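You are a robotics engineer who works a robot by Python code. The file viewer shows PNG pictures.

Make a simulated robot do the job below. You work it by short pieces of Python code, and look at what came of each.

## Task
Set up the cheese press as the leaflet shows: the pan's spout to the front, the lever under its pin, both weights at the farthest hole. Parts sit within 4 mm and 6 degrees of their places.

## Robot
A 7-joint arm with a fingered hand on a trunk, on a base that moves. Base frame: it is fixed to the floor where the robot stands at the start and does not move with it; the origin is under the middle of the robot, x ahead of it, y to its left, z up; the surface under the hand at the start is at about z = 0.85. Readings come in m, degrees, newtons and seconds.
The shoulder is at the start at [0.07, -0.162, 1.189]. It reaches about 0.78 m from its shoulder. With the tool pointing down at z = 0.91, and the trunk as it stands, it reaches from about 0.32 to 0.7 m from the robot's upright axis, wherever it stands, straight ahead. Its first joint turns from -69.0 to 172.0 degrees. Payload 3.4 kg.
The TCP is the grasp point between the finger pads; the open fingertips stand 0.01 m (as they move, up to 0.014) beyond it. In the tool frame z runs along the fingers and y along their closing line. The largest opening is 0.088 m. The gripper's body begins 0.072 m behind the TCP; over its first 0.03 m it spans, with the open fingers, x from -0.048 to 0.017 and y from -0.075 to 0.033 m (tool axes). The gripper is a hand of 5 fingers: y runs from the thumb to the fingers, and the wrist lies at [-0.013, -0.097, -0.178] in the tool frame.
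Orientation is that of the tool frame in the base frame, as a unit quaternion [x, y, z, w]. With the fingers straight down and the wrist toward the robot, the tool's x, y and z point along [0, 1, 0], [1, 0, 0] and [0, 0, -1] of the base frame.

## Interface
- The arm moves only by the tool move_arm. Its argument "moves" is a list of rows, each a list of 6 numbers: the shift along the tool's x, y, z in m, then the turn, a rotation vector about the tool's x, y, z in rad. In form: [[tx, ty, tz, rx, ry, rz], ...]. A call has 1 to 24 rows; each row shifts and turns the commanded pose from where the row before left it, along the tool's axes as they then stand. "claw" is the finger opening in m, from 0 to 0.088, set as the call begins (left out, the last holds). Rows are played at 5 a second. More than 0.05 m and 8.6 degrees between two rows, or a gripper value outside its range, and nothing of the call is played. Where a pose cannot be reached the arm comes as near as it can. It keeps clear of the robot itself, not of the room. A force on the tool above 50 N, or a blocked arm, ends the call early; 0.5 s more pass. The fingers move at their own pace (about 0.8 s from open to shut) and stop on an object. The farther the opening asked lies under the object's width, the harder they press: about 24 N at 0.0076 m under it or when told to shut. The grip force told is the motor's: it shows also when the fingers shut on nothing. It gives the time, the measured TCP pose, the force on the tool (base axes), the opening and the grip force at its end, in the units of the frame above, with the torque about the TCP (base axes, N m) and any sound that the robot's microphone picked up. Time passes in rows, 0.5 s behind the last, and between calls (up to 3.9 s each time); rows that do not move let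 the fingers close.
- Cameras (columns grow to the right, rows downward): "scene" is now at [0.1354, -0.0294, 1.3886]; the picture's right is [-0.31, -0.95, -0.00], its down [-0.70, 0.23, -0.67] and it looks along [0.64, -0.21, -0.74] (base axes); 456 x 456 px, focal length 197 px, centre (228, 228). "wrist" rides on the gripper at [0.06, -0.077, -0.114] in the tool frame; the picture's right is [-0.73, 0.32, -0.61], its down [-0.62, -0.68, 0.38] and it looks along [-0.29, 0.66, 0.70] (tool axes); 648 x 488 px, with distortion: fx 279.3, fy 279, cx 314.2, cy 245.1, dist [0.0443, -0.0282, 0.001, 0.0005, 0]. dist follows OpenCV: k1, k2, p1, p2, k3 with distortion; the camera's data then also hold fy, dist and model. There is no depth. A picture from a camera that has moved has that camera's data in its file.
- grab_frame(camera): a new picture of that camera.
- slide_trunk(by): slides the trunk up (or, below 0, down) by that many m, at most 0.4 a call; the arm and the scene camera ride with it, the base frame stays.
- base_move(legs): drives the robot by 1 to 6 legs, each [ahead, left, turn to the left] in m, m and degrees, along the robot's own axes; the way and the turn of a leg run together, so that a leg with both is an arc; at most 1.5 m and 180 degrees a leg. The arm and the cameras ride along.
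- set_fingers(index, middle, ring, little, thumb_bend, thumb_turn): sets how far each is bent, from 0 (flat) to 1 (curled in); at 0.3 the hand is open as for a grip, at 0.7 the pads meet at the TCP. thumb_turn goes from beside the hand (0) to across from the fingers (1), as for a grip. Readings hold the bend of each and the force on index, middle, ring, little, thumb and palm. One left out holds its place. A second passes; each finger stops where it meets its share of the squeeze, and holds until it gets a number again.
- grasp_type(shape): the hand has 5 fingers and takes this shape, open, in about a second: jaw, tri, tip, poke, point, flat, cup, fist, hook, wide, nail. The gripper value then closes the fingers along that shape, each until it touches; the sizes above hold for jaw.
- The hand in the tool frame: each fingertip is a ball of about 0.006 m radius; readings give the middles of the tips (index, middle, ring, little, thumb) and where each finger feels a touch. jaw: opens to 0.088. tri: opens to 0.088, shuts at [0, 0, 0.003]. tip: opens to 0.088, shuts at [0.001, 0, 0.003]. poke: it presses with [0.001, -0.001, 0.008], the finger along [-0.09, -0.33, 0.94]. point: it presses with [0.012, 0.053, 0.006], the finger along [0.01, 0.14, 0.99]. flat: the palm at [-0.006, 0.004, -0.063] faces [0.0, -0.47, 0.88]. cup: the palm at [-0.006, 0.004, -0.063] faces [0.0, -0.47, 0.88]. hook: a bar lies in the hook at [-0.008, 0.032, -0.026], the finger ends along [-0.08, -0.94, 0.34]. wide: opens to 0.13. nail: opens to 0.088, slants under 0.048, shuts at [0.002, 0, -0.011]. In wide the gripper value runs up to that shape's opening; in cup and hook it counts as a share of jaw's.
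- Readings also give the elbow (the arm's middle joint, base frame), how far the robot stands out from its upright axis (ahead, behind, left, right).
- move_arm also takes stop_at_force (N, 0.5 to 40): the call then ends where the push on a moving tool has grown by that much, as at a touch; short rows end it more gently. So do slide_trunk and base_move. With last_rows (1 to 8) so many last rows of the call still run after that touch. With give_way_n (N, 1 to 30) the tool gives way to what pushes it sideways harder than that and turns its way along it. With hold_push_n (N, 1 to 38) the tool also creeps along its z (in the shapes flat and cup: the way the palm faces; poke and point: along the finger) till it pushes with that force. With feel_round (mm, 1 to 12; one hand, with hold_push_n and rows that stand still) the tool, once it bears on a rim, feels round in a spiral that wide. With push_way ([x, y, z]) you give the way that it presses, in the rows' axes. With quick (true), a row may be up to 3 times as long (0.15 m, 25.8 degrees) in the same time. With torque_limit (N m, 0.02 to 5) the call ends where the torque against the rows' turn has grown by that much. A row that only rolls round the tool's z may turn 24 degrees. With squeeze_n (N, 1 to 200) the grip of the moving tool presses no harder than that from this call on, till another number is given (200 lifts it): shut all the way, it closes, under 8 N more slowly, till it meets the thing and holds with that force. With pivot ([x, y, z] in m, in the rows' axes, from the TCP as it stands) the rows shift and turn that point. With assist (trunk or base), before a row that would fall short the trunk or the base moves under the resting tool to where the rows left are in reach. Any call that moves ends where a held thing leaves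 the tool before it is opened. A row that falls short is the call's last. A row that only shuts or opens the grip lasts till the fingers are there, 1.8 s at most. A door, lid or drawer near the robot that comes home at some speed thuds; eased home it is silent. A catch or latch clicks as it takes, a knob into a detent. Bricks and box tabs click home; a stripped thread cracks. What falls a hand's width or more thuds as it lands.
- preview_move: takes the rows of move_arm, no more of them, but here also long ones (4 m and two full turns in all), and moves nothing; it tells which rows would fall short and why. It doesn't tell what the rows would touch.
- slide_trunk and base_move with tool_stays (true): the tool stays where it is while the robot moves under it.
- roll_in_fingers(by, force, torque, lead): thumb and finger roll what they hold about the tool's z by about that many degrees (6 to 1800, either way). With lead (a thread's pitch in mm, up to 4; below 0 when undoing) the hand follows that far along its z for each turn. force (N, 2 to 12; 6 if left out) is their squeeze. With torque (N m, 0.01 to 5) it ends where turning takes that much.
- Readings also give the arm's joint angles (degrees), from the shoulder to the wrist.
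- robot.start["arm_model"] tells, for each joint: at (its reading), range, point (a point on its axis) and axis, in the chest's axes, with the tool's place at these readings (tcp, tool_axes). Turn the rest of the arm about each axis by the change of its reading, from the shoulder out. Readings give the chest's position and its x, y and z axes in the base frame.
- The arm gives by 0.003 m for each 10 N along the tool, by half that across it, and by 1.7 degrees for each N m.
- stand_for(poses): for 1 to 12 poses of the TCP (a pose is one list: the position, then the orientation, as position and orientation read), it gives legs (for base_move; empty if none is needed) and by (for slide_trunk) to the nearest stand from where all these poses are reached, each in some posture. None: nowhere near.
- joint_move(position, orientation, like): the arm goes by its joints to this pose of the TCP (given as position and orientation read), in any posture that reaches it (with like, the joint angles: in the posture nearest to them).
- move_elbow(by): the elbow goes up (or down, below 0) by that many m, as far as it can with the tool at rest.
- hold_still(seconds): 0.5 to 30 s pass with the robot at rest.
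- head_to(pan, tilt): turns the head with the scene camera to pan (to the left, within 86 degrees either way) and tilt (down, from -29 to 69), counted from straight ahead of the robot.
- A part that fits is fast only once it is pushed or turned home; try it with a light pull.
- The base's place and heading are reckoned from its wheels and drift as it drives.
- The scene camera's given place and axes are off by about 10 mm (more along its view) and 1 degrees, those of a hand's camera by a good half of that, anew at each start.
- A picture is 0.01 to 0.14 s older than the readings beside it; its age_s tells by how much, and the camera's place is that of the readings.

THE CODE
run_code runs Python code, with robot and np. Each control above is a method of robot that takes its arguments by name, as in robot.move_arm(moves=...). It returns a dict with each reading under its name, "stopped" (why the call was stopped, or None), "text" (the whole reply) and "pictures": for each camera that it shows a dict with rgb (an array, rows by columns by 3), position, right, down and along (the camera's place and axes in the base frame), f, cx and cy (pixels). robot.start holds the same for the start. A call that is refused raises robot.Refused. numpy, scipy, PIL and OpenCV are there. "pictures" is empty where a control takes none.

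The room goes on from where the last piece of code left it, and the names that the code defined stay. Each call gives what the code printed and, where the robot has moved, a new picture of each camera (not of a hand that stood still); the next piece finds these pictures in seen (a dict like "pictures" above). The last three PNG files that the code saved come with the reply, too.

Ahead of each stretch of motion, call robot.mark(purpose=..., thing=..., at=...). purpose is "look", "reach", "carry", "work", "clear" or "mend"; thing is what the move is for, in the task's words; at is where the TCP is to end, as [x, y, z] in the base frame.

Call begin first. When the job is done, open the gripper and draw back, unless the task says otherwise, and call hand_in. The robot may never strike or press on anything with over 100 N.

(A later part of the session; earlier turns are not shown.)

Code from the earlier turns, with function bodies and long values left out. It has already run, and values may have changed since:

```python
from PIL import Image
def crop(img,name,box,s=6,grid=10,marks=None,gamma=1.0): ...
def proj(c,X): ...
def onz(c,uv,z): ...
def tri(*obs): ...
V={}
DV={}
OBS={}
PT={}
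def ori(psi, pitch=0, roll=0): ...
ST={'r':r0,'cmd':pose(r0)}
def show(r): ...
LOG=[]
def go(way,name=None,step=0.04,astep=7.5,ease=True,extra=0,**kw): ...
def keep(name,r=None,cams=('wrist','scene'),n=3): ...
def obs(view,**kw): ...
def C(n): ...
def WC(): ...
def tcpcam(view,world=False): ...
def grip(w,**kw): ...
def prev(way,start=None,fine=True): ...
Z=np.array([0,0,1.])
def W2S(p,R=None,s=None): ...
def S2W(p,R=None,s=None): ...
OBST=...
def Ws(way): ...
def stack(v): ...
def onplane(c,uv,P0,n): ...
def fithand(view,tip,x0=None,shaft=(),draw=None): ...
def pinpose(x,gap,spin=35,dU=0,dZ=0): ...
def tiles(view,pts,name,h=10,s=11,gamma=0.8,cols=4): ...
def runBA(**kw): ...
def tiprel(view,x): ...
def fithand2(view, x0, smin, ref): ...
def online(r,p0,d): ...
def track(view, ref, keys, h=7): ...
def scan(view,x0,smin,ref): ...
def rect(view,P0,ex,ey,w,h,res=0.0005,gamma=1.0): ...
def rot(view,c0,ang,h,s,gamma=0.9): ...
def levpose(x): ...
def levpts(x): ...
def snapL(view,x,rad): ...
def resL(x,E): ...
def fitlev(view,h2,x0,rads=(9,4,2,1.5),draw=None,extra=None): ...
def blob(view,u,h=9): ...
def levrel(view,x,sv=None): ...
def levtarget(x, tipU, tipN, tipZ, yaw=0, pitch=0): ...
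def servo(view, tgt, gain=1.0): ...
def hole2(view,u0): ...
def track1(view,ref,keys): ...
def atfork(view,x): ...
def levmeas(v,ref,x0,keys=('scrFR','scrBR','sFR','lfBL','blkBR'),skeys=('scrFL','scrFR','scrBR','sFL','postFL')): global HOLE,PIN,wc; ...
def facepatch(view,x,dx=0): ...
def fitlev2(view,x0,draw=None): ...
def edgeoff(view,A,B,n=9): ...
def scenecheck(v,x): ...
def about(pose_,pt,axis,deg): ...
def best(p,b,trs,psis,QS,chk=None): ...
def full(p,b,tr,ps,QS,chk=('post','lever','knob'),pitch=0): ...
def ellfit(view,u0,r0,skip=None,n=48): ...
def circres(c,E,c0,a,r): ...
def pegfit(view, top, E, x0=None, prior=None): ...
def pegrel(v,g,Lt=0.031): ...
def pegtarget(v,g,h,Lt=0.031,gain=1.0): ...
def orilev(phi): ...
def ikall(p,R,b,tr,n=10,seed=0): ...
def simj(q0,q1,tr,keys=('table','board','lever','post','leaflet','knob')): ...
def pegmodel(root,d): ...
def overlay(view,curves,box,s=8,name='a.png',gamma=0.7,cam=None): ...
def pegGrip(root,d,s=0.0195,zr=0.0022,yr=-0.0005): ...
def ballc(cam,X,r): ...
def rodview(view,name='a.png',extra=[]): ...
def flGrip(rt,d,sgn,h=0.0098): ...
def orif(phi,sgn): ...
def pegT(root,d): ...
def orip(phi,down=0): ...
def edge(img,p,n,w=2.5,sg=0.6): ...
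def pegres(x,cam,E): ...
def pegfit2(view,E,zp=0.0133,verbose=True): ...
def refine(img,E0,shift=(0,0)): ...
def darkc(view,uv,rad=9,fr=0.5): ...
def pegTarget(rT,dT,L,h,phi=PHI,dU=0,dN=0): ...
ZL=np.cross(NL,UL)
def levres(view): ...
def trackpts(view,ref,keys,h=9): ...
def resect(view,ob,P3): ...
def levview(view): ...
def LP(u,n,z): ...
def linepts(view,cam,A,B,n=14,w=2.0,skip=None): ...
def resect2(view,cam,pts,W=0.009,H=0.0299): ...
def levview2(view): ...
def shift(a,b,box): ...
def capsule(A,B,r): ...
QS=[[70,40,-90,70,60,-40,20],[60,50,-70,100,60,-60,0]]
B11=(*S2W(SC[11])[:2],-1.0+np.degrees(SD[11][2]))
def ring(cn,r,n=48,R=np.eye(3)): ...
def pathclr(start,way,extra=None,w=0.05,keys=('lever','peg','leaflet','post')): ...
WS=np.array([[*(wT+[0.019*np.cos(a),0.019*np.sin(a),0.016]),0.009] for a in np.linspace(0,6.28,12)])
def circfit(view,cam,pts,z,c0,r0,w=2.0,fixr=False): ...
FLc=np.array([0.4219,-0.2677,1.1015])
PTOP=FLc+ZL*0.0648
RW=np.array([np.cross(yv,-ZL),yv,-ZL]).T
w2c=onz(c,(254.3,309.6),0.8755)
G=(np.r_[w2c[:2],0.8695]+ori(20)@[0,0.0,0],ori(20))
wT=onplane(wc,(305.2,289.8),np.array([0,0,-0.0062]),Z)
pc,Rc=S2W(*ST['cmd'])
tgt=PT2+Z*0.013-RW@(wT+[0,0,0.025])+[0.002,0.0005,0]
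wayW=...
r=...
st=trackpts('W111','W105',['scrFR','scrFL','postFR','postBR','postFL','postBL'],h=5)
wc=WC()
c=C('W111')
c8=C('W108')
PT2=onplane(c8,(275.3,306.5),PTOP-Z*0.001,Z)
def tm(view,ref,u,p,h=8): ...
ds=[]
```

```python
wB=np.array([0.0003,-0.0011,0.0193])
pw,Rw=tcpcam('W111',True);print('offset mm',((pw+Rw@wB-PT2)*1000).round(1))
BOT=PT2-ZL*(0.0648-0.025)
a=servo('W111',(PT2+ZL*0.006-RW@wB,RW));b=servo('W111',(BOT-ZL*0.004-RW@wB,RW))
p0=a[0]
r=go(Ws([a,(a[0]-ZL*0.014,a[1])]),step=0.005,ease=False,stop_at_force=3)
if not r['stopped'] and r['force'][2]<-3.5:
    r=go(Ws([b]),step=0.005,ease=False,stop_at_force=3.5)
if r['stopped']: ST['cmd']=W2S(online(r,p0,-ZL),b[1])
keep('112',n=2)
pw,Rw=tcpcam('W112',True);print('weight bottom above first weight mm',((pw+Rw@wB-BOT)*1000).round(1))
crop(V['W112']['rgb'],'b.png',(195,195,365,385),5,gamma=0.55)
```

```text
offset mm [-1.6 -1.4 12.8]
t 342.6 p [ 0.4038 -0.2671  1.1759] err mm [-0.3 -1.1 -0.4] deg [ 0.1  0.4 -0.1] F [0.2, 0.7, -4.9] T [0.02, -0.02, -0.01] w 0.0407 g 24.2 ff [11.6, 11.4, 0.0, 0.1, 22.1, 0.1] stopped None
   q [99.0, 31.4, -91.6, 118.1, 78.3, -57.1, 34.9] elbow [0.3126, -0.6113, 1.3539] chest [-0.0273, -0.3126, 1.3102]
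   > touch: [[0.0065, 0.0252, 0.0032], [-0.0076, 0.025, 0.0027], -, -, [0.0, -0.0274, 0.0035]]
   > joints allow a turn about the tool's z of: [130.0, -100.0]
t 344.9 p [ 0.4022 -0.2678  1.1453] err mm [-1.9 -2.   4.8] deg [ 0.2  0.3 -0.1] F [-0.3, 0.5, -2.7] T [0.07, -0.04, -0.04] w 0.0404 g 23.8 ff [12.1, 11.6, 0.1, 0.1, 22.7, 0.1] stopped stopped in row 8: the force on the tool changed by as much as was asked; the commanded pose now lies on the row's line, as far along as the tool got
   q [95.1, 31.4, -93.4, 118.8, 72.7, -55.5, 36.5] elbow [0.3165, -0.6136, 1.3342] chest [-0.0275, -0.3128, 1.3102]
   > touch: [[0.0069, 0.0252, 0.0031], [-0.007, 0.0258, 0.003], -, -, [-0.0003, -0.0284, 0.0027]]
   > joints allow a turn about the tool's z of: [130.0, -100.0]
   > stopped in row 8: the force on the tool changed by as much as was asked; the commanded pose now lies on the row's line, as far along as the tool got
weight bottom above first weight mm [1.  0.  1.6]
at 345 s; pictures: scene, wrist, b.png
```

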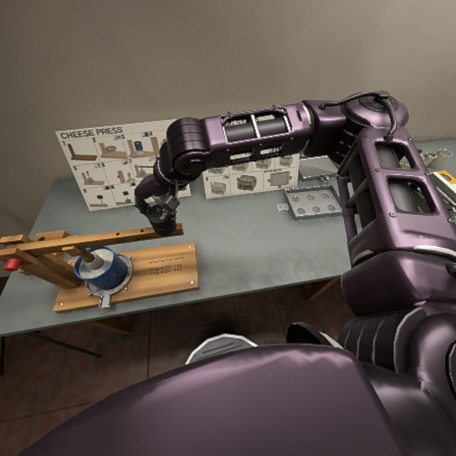

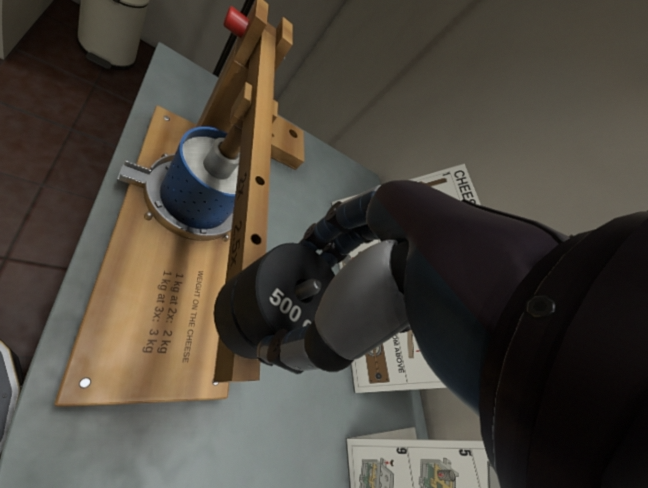

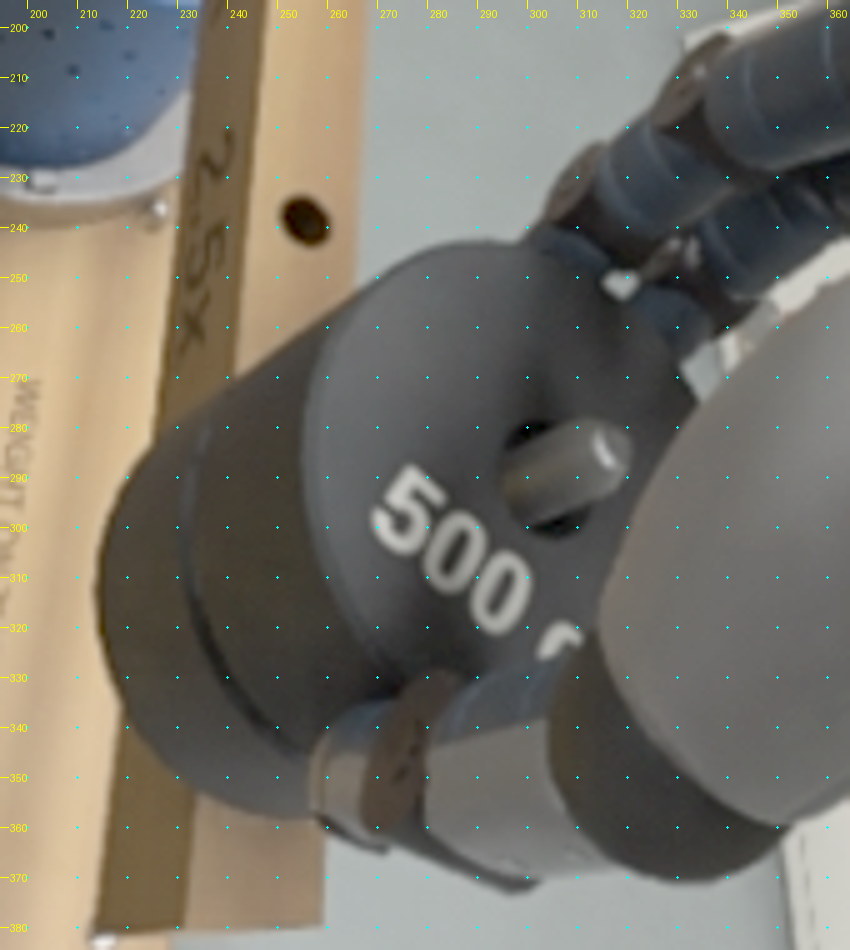

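```python
pc,Rc=S2W(*ST['cmd'])
up=pc+ZL*0.055
wayW=[(up,Rc),(np.array([0.41,-0.33,1.235]),ori(58)),(np.array([0.395,-0.43,1.24]),ori(55))]
robot.mark(purpose='clear',thing='second weight',at=W2S(wayW[-1][0]).round(3).tolist())
if prev(Ws(wayW)):
    r=grip(0.076)
    r=go(Ws(wayW),step=0.03,extra=1);keep('113',n=4)
    Image.fromarray(V['W113']['rgb']).resize((1296,976),Image.BICUBIC).save('c.png')
    crop(V['S113']['rgb'],'a.png',(0,190,215,325),6,gamma=0.8,grid=0)
```

```text
6 rows: every row is in reach
t 346.4 p [ 0.4024 -0.2678  1.145 ] err mm [-1.7 -2.  -0.3] deg [ 0.1  0.4 -0.1] F [0.4, 1.1, -0.8] T [0.0, -0.02, -0.01] w 0.0755 g 0.0 ff [0.0, 0.0, 0.0, 0.1, 0.0, 0.0] stopped None
   q [95.1, 31.4, -93.5, 118.6, 72.7, -55.5, 36.4] elbow [0.3165, -0.6136, 1.3342] chest [-0.0284, -0.3124, 1.3114]
   > mean force: [-0.02, -0.05, -0.75]
   > joints allow a turn about the tool's z of: [130.0, -100.0]
   tips [[0.0074, 0.044, 0.0035], [-0.0077, 0.0437, 0.0034], [-0.0208, -0.0058, -0.0464], [-0.0312, -0.0077, -0.0531], [0.0, -0.0447, 0.0023]] [0.35, 0.35, 0.96, 0.97, 0.36, 0.98]
t 349.4 p [ 0.3695 -0.4287  1.2397] err mm [-1.3 -0.7 -0.3] deg [0.1 0.1 0.1] F [0.4, -0.6, -0.5] T [-0.03, 0.01, -0.01] w 0.0755 g 0.1 ff [0.0, 0.0, 0.0, 0.0, 0.0, 0.0] stopped None
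   q [104.6, 62.2, -82.6, 127.7, 99.6, -65.6, 13.9] elbow [0.1988, -0.7351, 1.357] chest [-0.0273, -0.3135, 1.31]
   > joints allow a turn about the tool's z of: [150.0, -80.0]
at 349 s; pictures: scene, wrist, c.png, a.png
```

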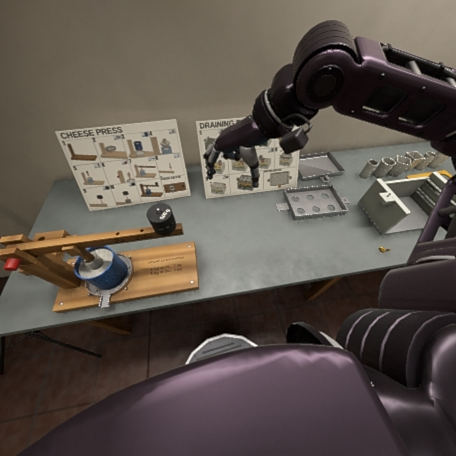

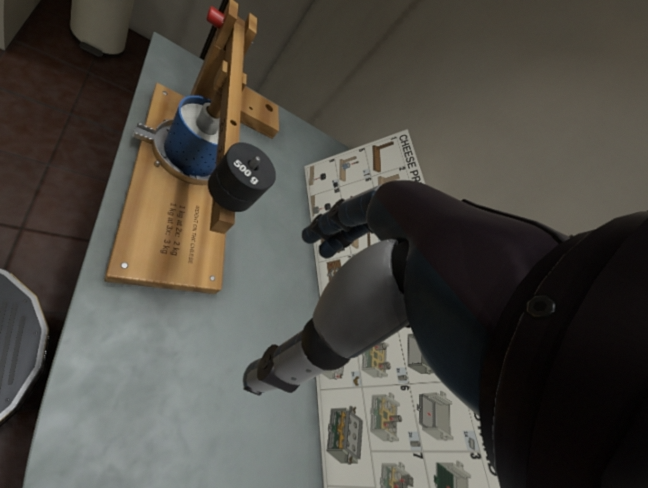

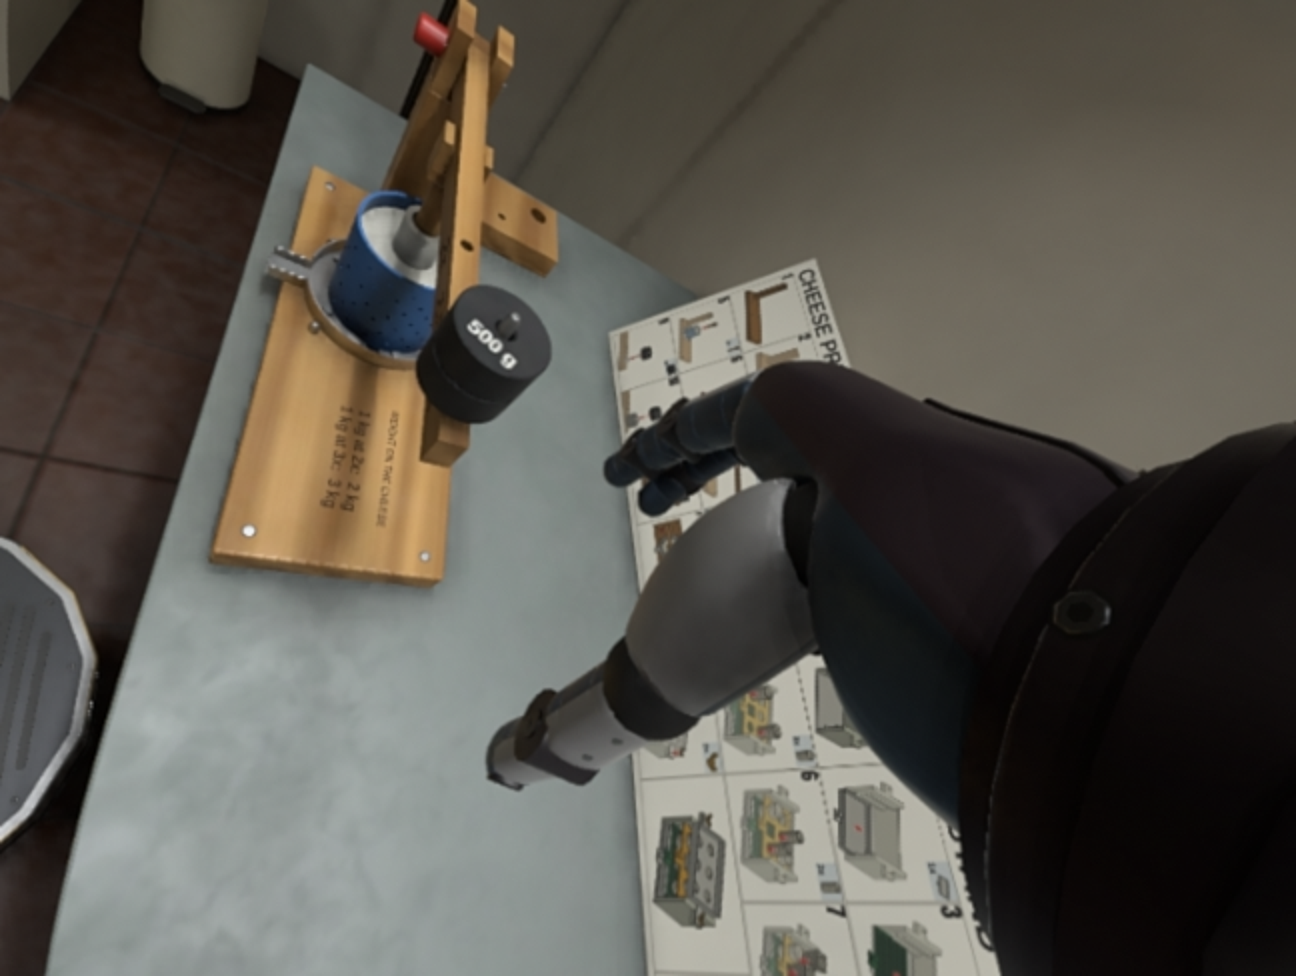

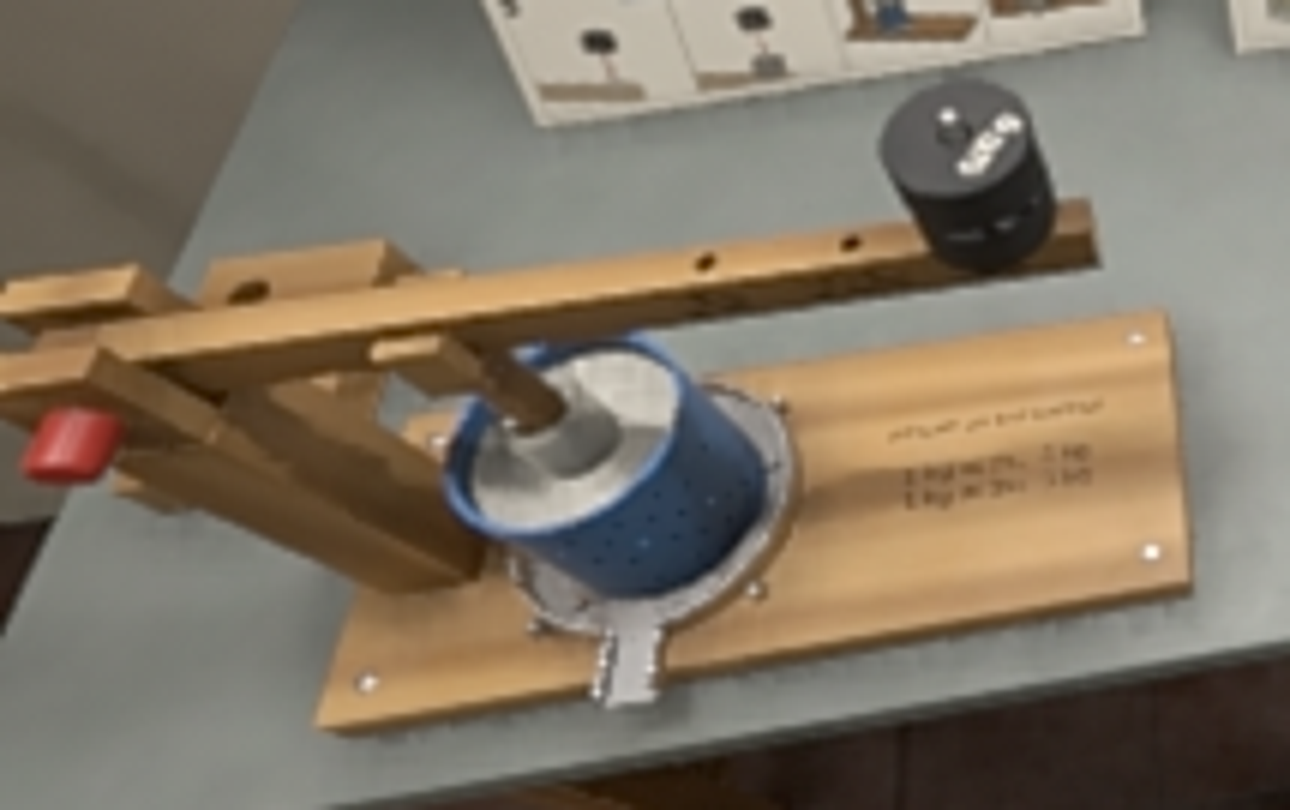

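```python
r=robot.hold_still(seconds=4);ST['r']=r;show(r);keep('114',n=5)
for nm,box in(('weights',(145,200,180,238)),('lever',(90,228,148,248)),('pusher',(60,243,100,268)),('knob',(2,255,24,274)),('pan',(80,275,135,310))): print(nm,shift('S113','S114',box),shift('S101','S114',box))
c=C('W114');ks=['scrFR','scrBR','scrFL','sFR','postFR','postBR','postBL','f3','eTF','eTB','eBF'];pp={k:proj(c,PT[k]) for k in ks};pp['pegtop']=proj(c,PT2)
tiles('W114',pp,'a.png',h=8,s=14)
c=C('S114');ks=['scrFR','scrBR','scrFL','sFR','sFL','sBR','postFR','f2','f3','eTF','eTB'];pp={k:proj(c,PT[k]) for k in ks};pp['pegtop']=proj(c,PT2)
tiles('S114',pp,'b.png',h=8,s=14)
```

```text
t 353.4 p [ 0.3695 -0.4287  1.2393] err mm [-1.3 -0.7 -0.7] deg [0.1 0.1 0.1] F [0.8, -0.3, -0.3] T [0.01, 0.0, -0.02] w 0.0755 g 0.0 ff [0.0, 0.0, 0.0, 0.0, 0.0, 0.0] stopped None
   q [104.6, 62.2, -82.7, 127.7, 99.5, -65.6, 14.0] elbow [0.1992, -0.7353, 1.3548] chest [-0.0273, -0.3135, 1.31]
   > mean force: [0.0, -0.04, 0.09]
weights [0.02 0.  ] [-0.01 -0.38]
lever [ 0.01 -0.  ] [-0.01 -0.46]
pusher [0.01 0.01] [-0.19 -0.48]
knob [0.01 0.01] [-0.3  -0.51]
pan [0.01 0.01] [-0.21 -0.21]
at 353 s; pictures: scene, wrist, a.png, b.png
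```

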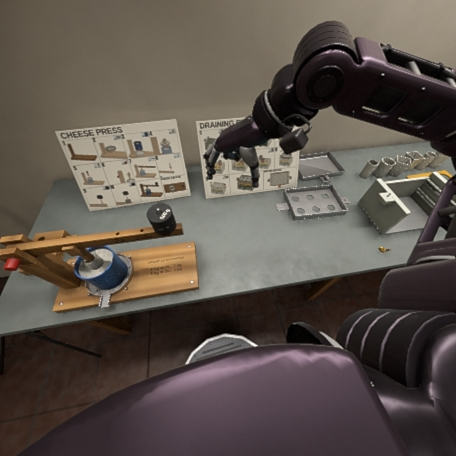

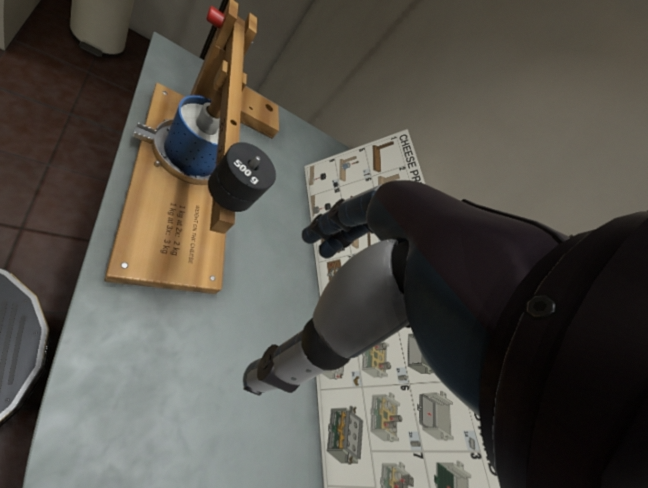

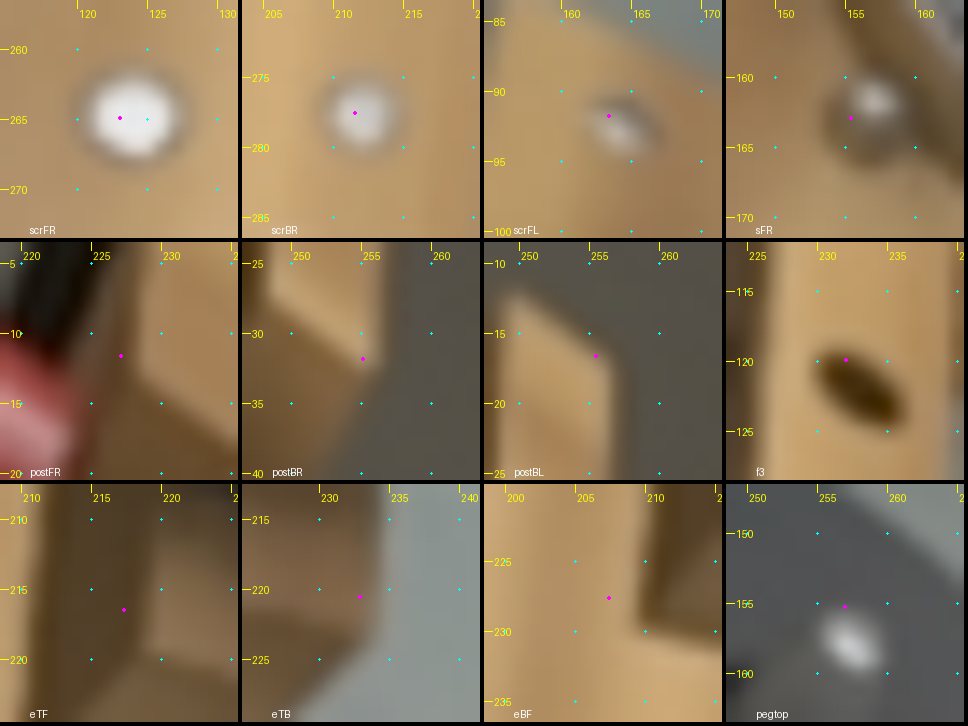

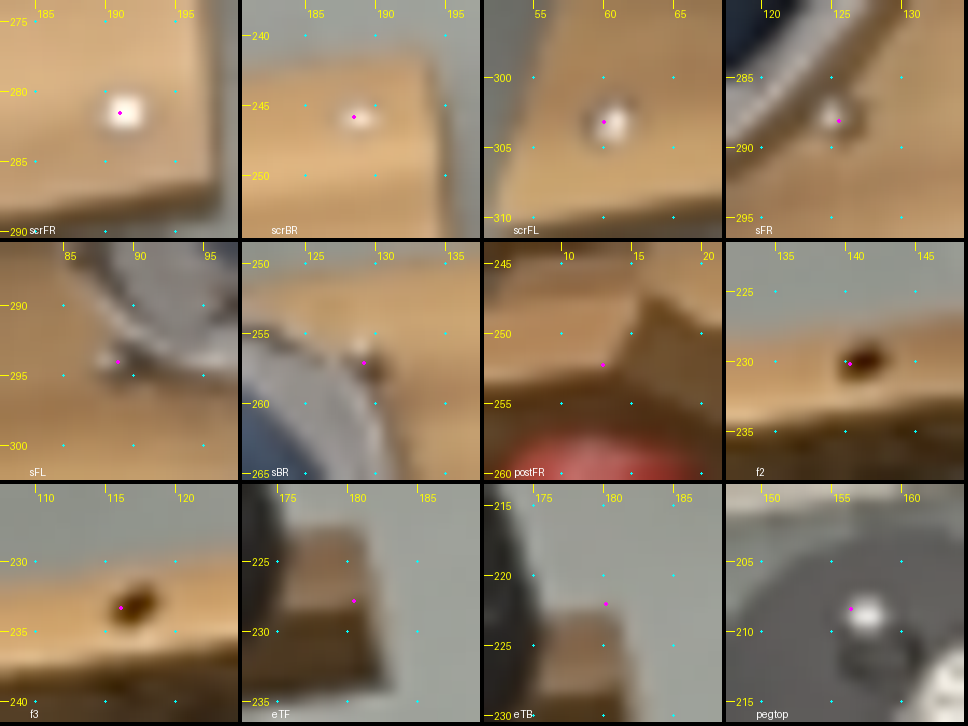

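```python
obs('W114',scrFR=(123.9,264.9),scrBR=(212.1,277.7),scrFL=(164.2,92.6),postFR=(228.2,12.9),postBR=(256.2,32.7),postBL=(256.6,17.0),sFR=(156.5,163.0))
obs('S114',scrFR=(191.3,281.5),scrBR=(188.8,245.9),scrFL=(60.5,303.3),sFR=(125.6,288.1),sFL=(89.0,294.1),sBR=(129.3,257.2),postFR=(13.7,252.5))
runBA(verbose=False);wc=WC();cw,cs=C('W114'),C('S114')
ub=(PT['scrFL']+PT['scrBL']-PT['scrFR']-PT['scrBR']);ub[2]=0;ub/=np.linalg.norm(ub);nb=np.cross(ub,Z);BM=np.array([ub,nb,Z])
mid=(PT['scrFL']+PT['scrBL']+PT['scrFR']+PT['scrBR'])/4;pcn=(PT['postFL']+PT['postFR']+PT['postBR']+PT['postBL'])/4;sc=(PT['sFL']+PT['sFR']+PT['sBR']+PT['sBL'])/4
O=mid+ub*((PT['hole']-mid)@ub);O[2]=PT['hole'][2]
rel=lambda X:(((X-O)@BM.T)*1000).round(1)
print('post',rel(pcn),'studs',rel(sc),'f1 unloaded',rel(PT['f1']),'f3 unloaded',rel(PT['f3']),'eTF',rel(PT['eTF']),'eTB',rel(PT['eTB']),'eBF',rel(PT['eBF']))
for nm,a_,b_ in(('f3',(233.0,122.1),(117.1,233.1)),('eTF',(218.6,219.4),(181.7,227.9)),('eTB',(233.6,223.4),(181.0,222.2)),('eBF',(209.1,230.0),(183.3,234.3)),('pegtop',(257.4,158.1),(157.5,208.8))):
    X,e=tri((cw,a_),(cs,b_));print(nm,rel(X),e)
crop(V['W107']['rgb'],'a.png',(110,100,270,245),6,gamma=0.8)
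crop(V['W114']['rgb'],'b.png',(120,0,290,200),5,gamma=0.8)
```

```text
post [-0.1  0.1 30.3] studs [-112.5    0.  -199.8] f1 unloaded [-337.2    1.5   13.6] f3 unloaded [-225.2    1.4   14.5] eTF [-377.3   -6.9   12.9] eTB [-377.3   10.6   13.3] eBF [-376.9   -7.   -17. ]
f3 [-226.4    2.3   13.6] [array([ 0.3, -0.2]), array([0.1, 0.2])]
eTF [-379.4   -5.8   11.1] [array([-0.1,  0. ]), array([-0., -0.])]
eTB [-378.6   12.    10.6] [array([ 0.3, -0.2]), array([0.1, 0.1])]
eBF [-378.1   -5.2  -19.1] [array([ 0., -0.]), array([0., 0.])]
pegtop [-340.1    4.    80.5] [array([ 0., -0.]), array([0., 0.])]
at 353 s; pictures: a.png, b.png
```

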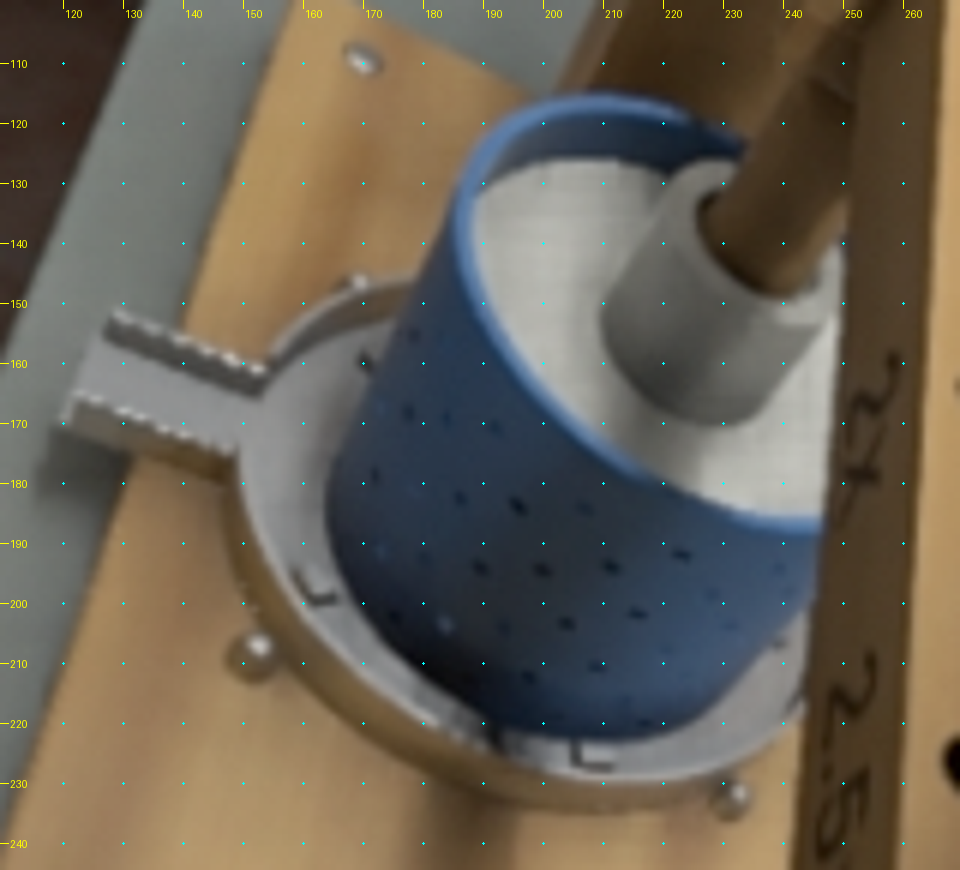

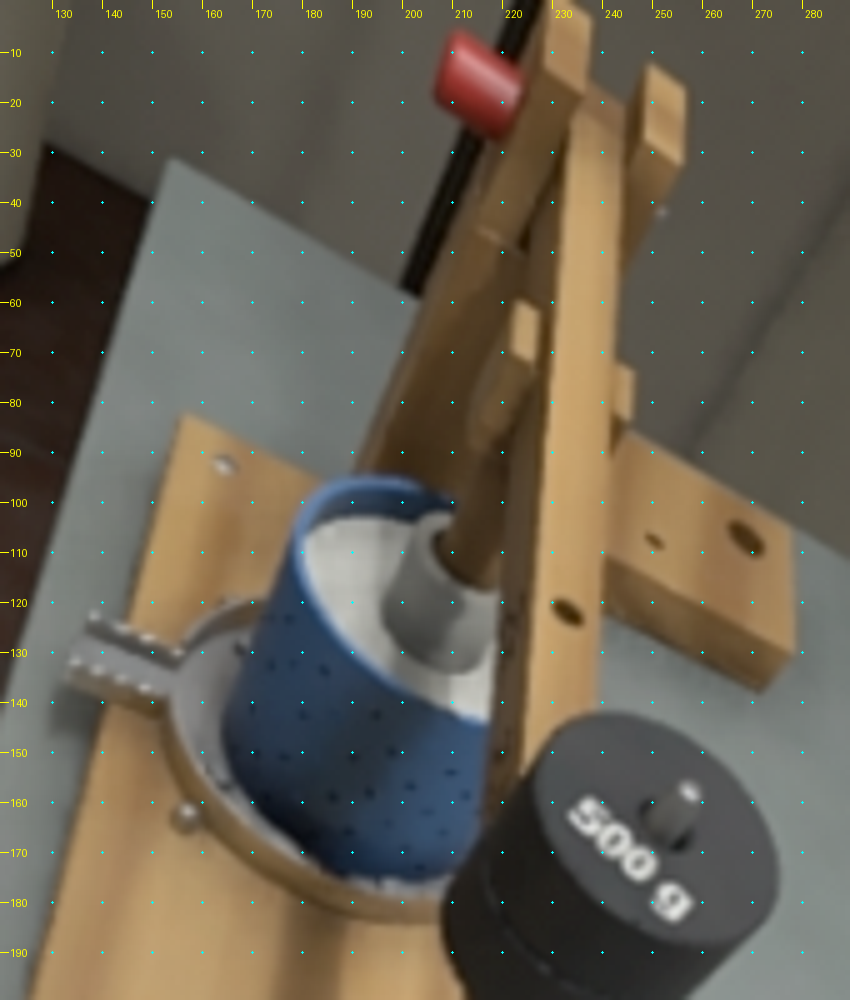

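```python
crop(V['W114']['rgb'],'a.png',(200,135,285,220),11,gamma=0.55,grid=5)
zt=O[2]+0.0115+0.0046+0.0505
top=circfit('W114',cw,[(232,145.5),(240,142),(250,143.5),(260,149),(268,157),(273.5,167),(275.3,176),(273,184)],zt-0.001,np.r_[PT2[:2],zt],0.0276,fixr=False);print('top weight',rel(np.r_[top[0][:2],zt]),top)
bot=circfit('W114',cw,[(209.5,176),(208,184),(210,193),(216,202),(224,208),(233,211),(242,211)],zt-0.0495,np.r_[PT2[:2],zt-0.05],0.0276);print('bottom weight',rel(np.r_[bot[0][:2],zt-0.05]),bot)
# pan and mould from the closer picture W107 (static parts)
st=trackpts('W107','W105',['scrFR','scrFL'],h=5);obs('W107',scrFR=st['scrFR'],scrFL=(169.8,109.5),sFR=(151.6,208.7),sBR=(231.3,232.6));runBA(verbose=False);c7=C('W107')
print({k:(proj(c7,PT[k])-OBS[k]['W107']).round(1).tolist() for k in OBS if 'W107' in OBS[k]})
zp=0.879+0.012
A1,A2,B1,B2=[onz(c7,u,zp) for u in((129,151.7),(153,161),(122.5,165.3),(148.5,174.7))]
d=(A1-A2)+(B1-B2);print('spout angle from straight front',np.degrees(np.arctan2(d@ub,-d@nb)).round(1),'spout middle',rel((A1+B1)/2),rel((A2+B2)/2))
pan=circfit('W107',c7,[(157,154.5),(164,149),(150,183),(153,193),(160,205),(170,216),(182,224),(196,228.5),(212,229.7),(226,227),(237,221.5)],zp,np.r_[sc[:2],zp],0.066,w=1.5);print('pan',rel(np.r_[pan[0][:2],zp]),pan)
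```

```text
top weight [-336.6    6.1   66.6] (array([ 0.4256, -0.2674,  0.028 ]), array([-0. , -0. , -0. ,  0.1,  0. , -0. , -0.1,  0.1,  0. ]))
bottom weight [-340.3    4.    16.6] (array([ 0.4231, -0.2708,  0.0272]), array([ 0.2, -0.1, -0.3, -0. ,  0.2,  0.3, -0.3, -0. ]))
{'sBR': [0.2, 0.2], 'sFR': [-0.1, 0.1], 'scrFR': [-0.0, 0.0], 'scrFL': [0.1, -0.3]}
spout angle from straight front -0.0 spout middle [-110.   -96.3 -192.1] [-110.   -67.9 -192.1]
pan [-109.4    0.4 -192.1] (array([ 0.4424, -0.0407,  0.0704]), array([ 0.4,  1.1, -1.9, -1.8, -1.3,  2.6,  2.7, -0.8, -0.4,  0.1, -0.9,  0. ]))
at 353 s; pictures: a.png
```

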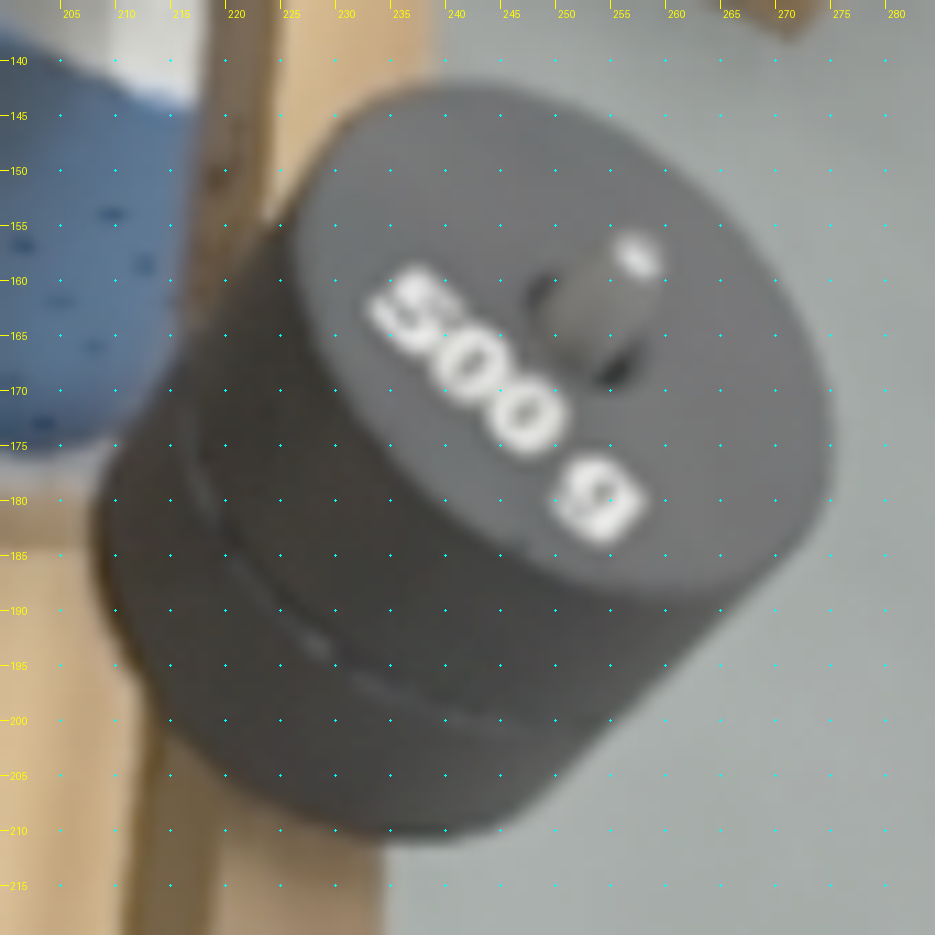

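```python
crop(V['W112']['rgb'],'a.png',(215,0,305,150),7,gamma=0.8,grid=10)
crop(V['W107']['rgb'],'b.png',(225,0,315,140),7,gamma=0.8,grid=10)
X,e=tri((C('W114'),(252.3,164.3)),(C('S114'),(158.4,211.7)));print('top hole',rel(X),e)
Image.fromarray(V['W77']['rgb']).resize((1296,976),Image.BICUBIC).save('c.png')
```

```text
top hole [-339.1    4.6   69.2] [array([ 0.5, -0.2]), array([0.1, 0.2])]
at 353 s; pictures: a.png, b.png, c.png
```

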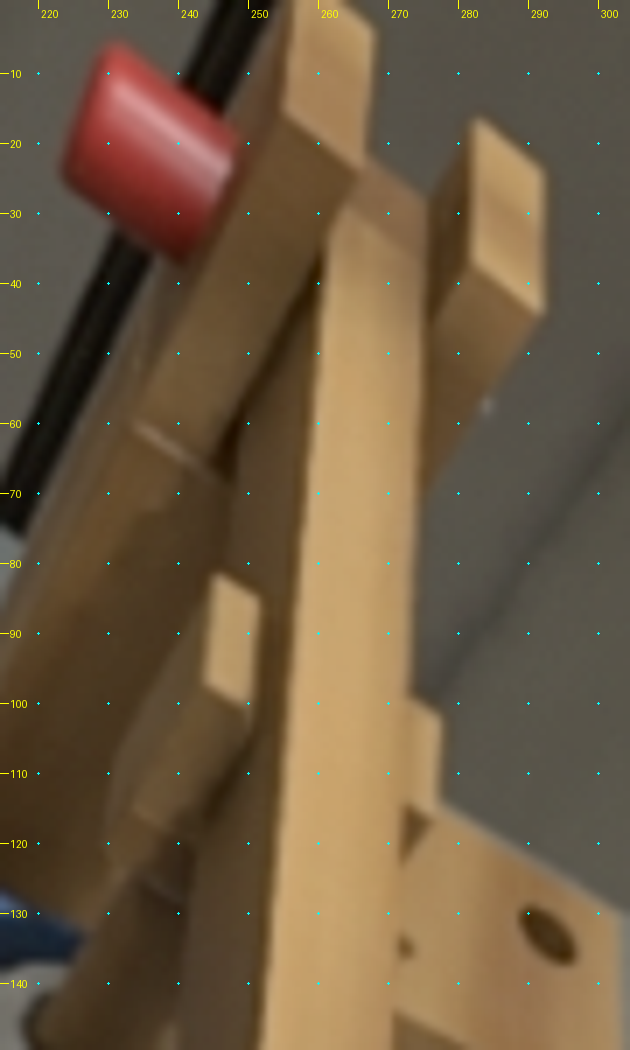

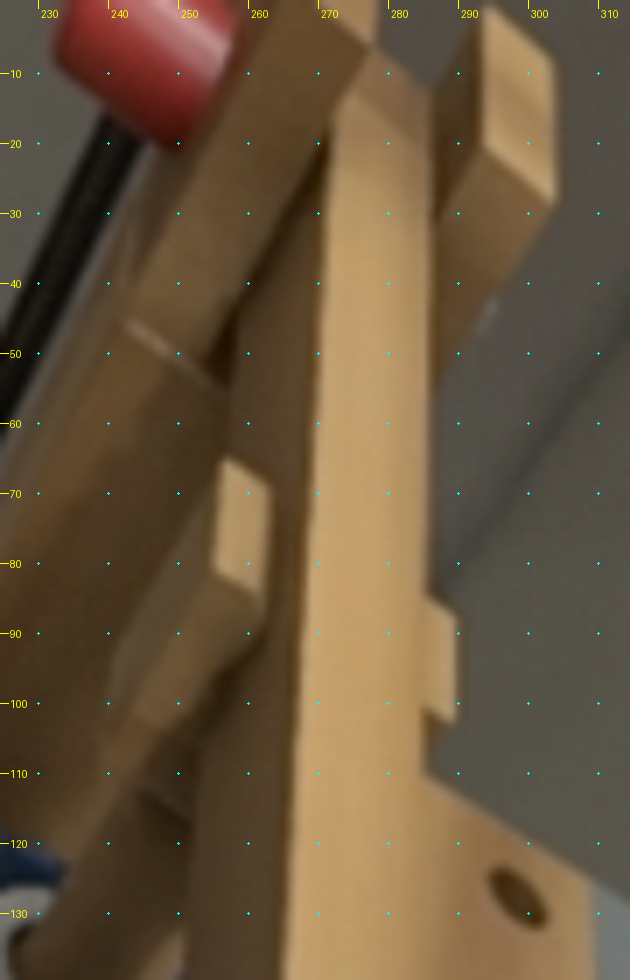

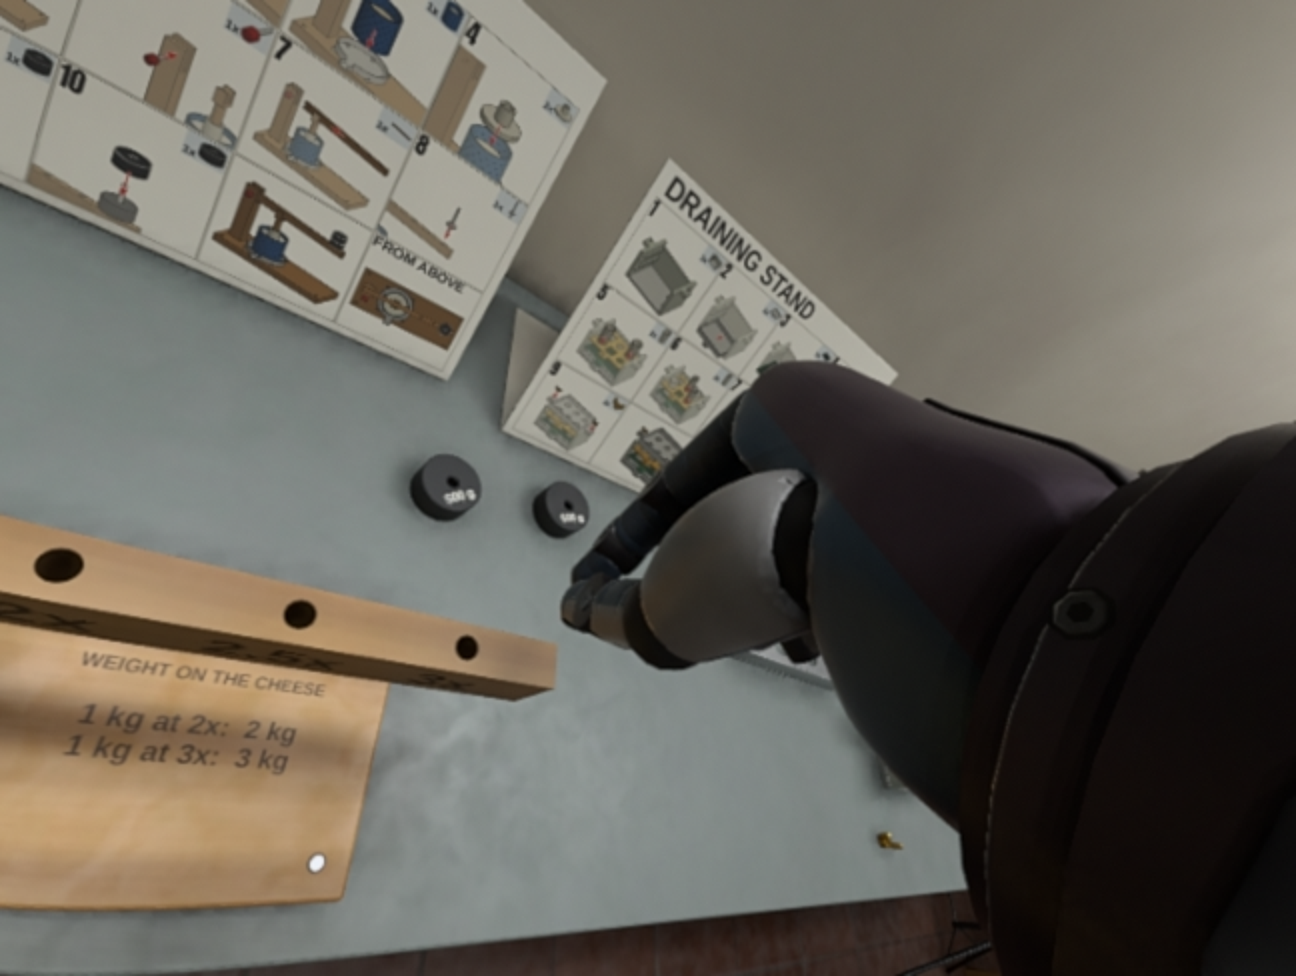

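```python
st=trackpts('W112','W105',['scrFR','scrFL'],h=5)
obs('W112',scrFR=st['scrFR'],scrFL=st['scrFL'],postFR=(255.0,15.3),postBR=(292.2,44.2),postBL=(292.4,23.8),postFRi=(266.2,23.6),postBRi=(281.6,36.8))
runBA(verbose=False);c=C('W112');print({k:(proj(c,PT[k])-OBS[k]['W112']).round(1).tolist() for k in OBS if 'W112' in OBS[k]},DV['W112'])
cs=C('S114')
for zf in (1.088,1.090,1.092):
    print(zf,[rel(onz(c,u,zf))[:2].tolist() for u in((243.5,96.5),(245.3,81.3),(250.2,100.2),(251.8,85),(277,117.2),(277.8,102))])
print('lever',[rel(onz(c,u,1.0985))[:2].tolist() for u in((255.7,103),(272.6,108),(260.6,42),(275.3,50))])
print('slot',rel(PT['postFRi']),rel(PT['postBRi']))
crop(V['S114']['rgb'],'a.png',(50,228,90,262),22,grid=5,marks=proj(cs,[onz(c,u,1.090) for u in((243.5,96.5),(245.3,81.3),(250.2,100.2),(251.8,85),(277,117.2),(277.8,102))]))
```

```text
{'postFR': [0.0, -0.2], 'postBR': [-0.3, 0.1], 'postBL': [-0.5, 0.2], 'scrFR': [-0.1, 0.1], 'scrFL': [0.3, 0.1], 'postFRi': [0.2, 0.2], 'postBRi': [0.3, -0.3]} [-0.0002 -0.0003 -0.0004 -0.001  -0.0001 -0.0004]
1.088 [[-123.1, -16.7], [-98.9, -16.7], [-122.6, -9.5], [-98.1, -9.5], [-123.6, 21.8], [-98.5, 22.1]]
1.09 [[-126.0, -17.4], [-102.1, -17.4], [-125.5, -10.3], [-101.3, -10.3], [-126.6, 20.6], [-101.8, 21.0]]
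1.092 [[-129.0, -18.1], [-105.3, -18.1], [-128.5, -11.1], [-104.6, -11.0], [-129.5, 19.5], [-105.0, 19.9]]
lever [[-137.3, -8.0], [-129.6, 10.4], [-33.0, -8.5], [-27.0, 10.5]]
slot [-22.4 -10.   30.3] [-22.5  10.3  30.1]
at 353 s; pictures: a.png
```

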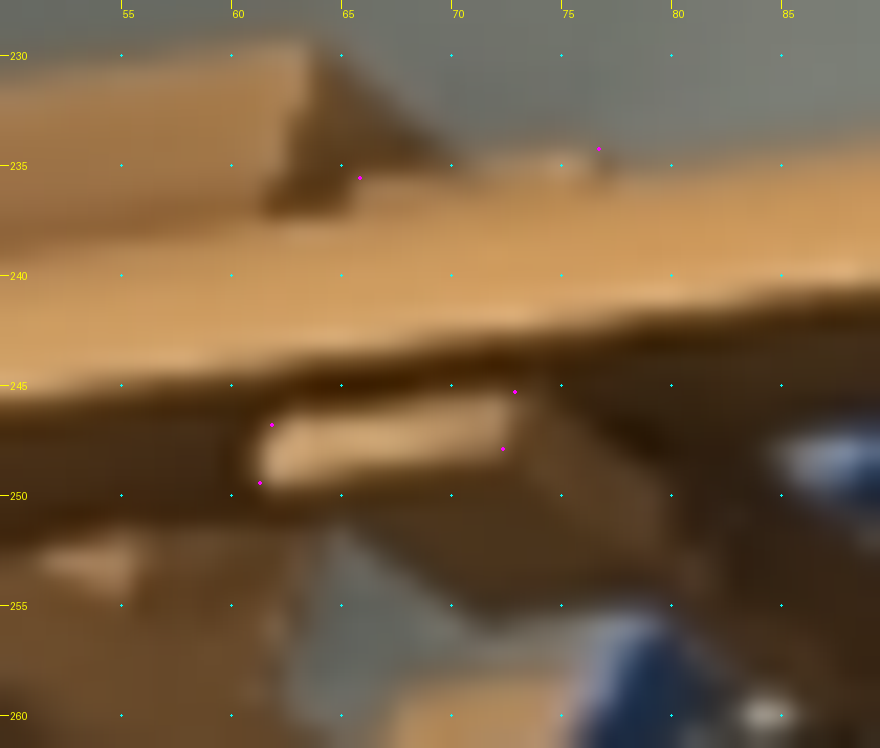

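```python
OBST['wts']=capsule(FLc+Z*0.012,FLc+Z*0.04,0.032)
psL=np.degrees(np.arctan2(nb[1],nb[0]));RL=ori(psL+0.3)
GL=O+ub*(-0.228)+nb*0.0023+Z*(0.0136-0.008)+RL@[0,0.0008,0];print(GL,psL)
print(full(GL,B11,0.121,psL,QS),ikall(GL,RL,B11,0.121),ikall(GL+Z*0.1,RL,B11,0.121))
pc,Rc=S2W(*ST['cmd'])
wayW=[(np.array([0.425,-0.27,1.225]),ori(25)),(GL+[0,0.005,0.10],ori(0)),(GL+Z*0.05,RL),(GL,RL)]
print(pathclr((pc,Rc),wayW,w=0.04,keys=('peg','wts','post','knob','leaflet')))
print(prev(Ws(wayW)))
```

```text
[ 0.4333 -0.159   1.0887] -5.678994122658873
(8.6, -0.003) [(8.7, [113, -14, -120, 97, 73, -69, 123]), (8.4, [114, -15, -121, 98, -106, 68, -57])] [(11.2, [129, -12, -116, 97, 90, -66, 112]), (11.1, [130, -12, -116, 97, -90, 66, -68])]
{'peg': (0.043, 1, np.float64(0.3), 20), 'wts': (0.033, 3, np.float64(0.7), 18), 'post': (0.155, 3, np.float64(1.0), 43), 'knob': (0.173, 3, np.float64(1.0), 43), 'leaflet': (0.285, 3, np.float64(1.0), 4)}
10 rows: every row is in reach
True
at 353 s; pictures: scene, wrist
```

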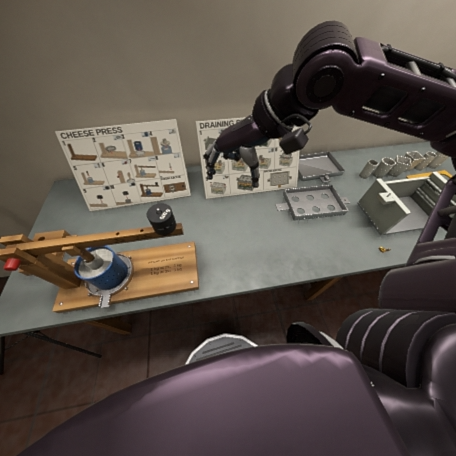

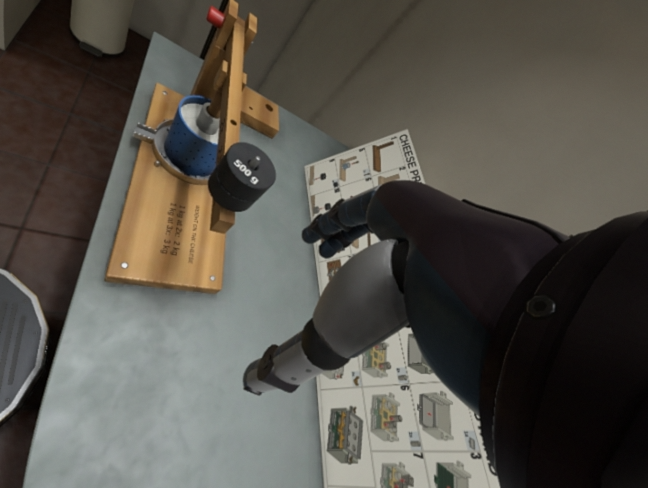

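```python
robot.mark(purpose='reach',thing='lever',at=W2S(GL).round(3).tolist())
r=go(Ws(wayW[:2]+[(GL+Z*0.035,RL)]),'115',step=0.04,claw=0.04,extra=1)
c=C('W115');pw,Rw=tcpcam('W115',True);print(rel(pw),rel(GL),r['fingertips'])
ln=lambda n,z:np.array([O+ub*u+nb*(n+0.0011-0.0052*u)+Z*(z+0.0166+0.0135*u) for u in np.linspace(-0.30,-0.14,40)])
overlay('W115',[ln(-0.009,0),ln(0.009,0),ln(-0.009,-0.03)],(60,180,400,440),3,gamma=0.7)
```

```text
t 356.7 p [ 0.4148 -0.1593  1.1235] err mm [ 1.  -1.8 -0.2] deg [ 0.2 -0.1 -0.1] F [0.7, -1.1, -0.6] T [0.02, 0.0, -0.01] w 0.0397 g 0.1 ff [0.0, 0.0, 0.1, 0.0, 0.0, 0.1] stopped None
   q [108.3, -8.3, -109.0, 98.7, 70.1, -80.5, 116.8] elbow [0.3321, -0.4051, 1.3947] chest [-0.027, -0.3113, 1.3099]
   > joints allow a turn about the tool's z of: [20.0, -150.0]
[-228.9    3.1   40.2] [-228.     3.1    5.6] [[0.0069, 0.0259, 0.0043], [-0.0081, 0.0258, 0.0028], [-0.0208, -0.0058, -0.0464], [-0.0304, -0.0069, -0.0523], [-0.0008, -0.0263, 0.0028]]
at 357 s; pictures: scene, wrist, a.png
```

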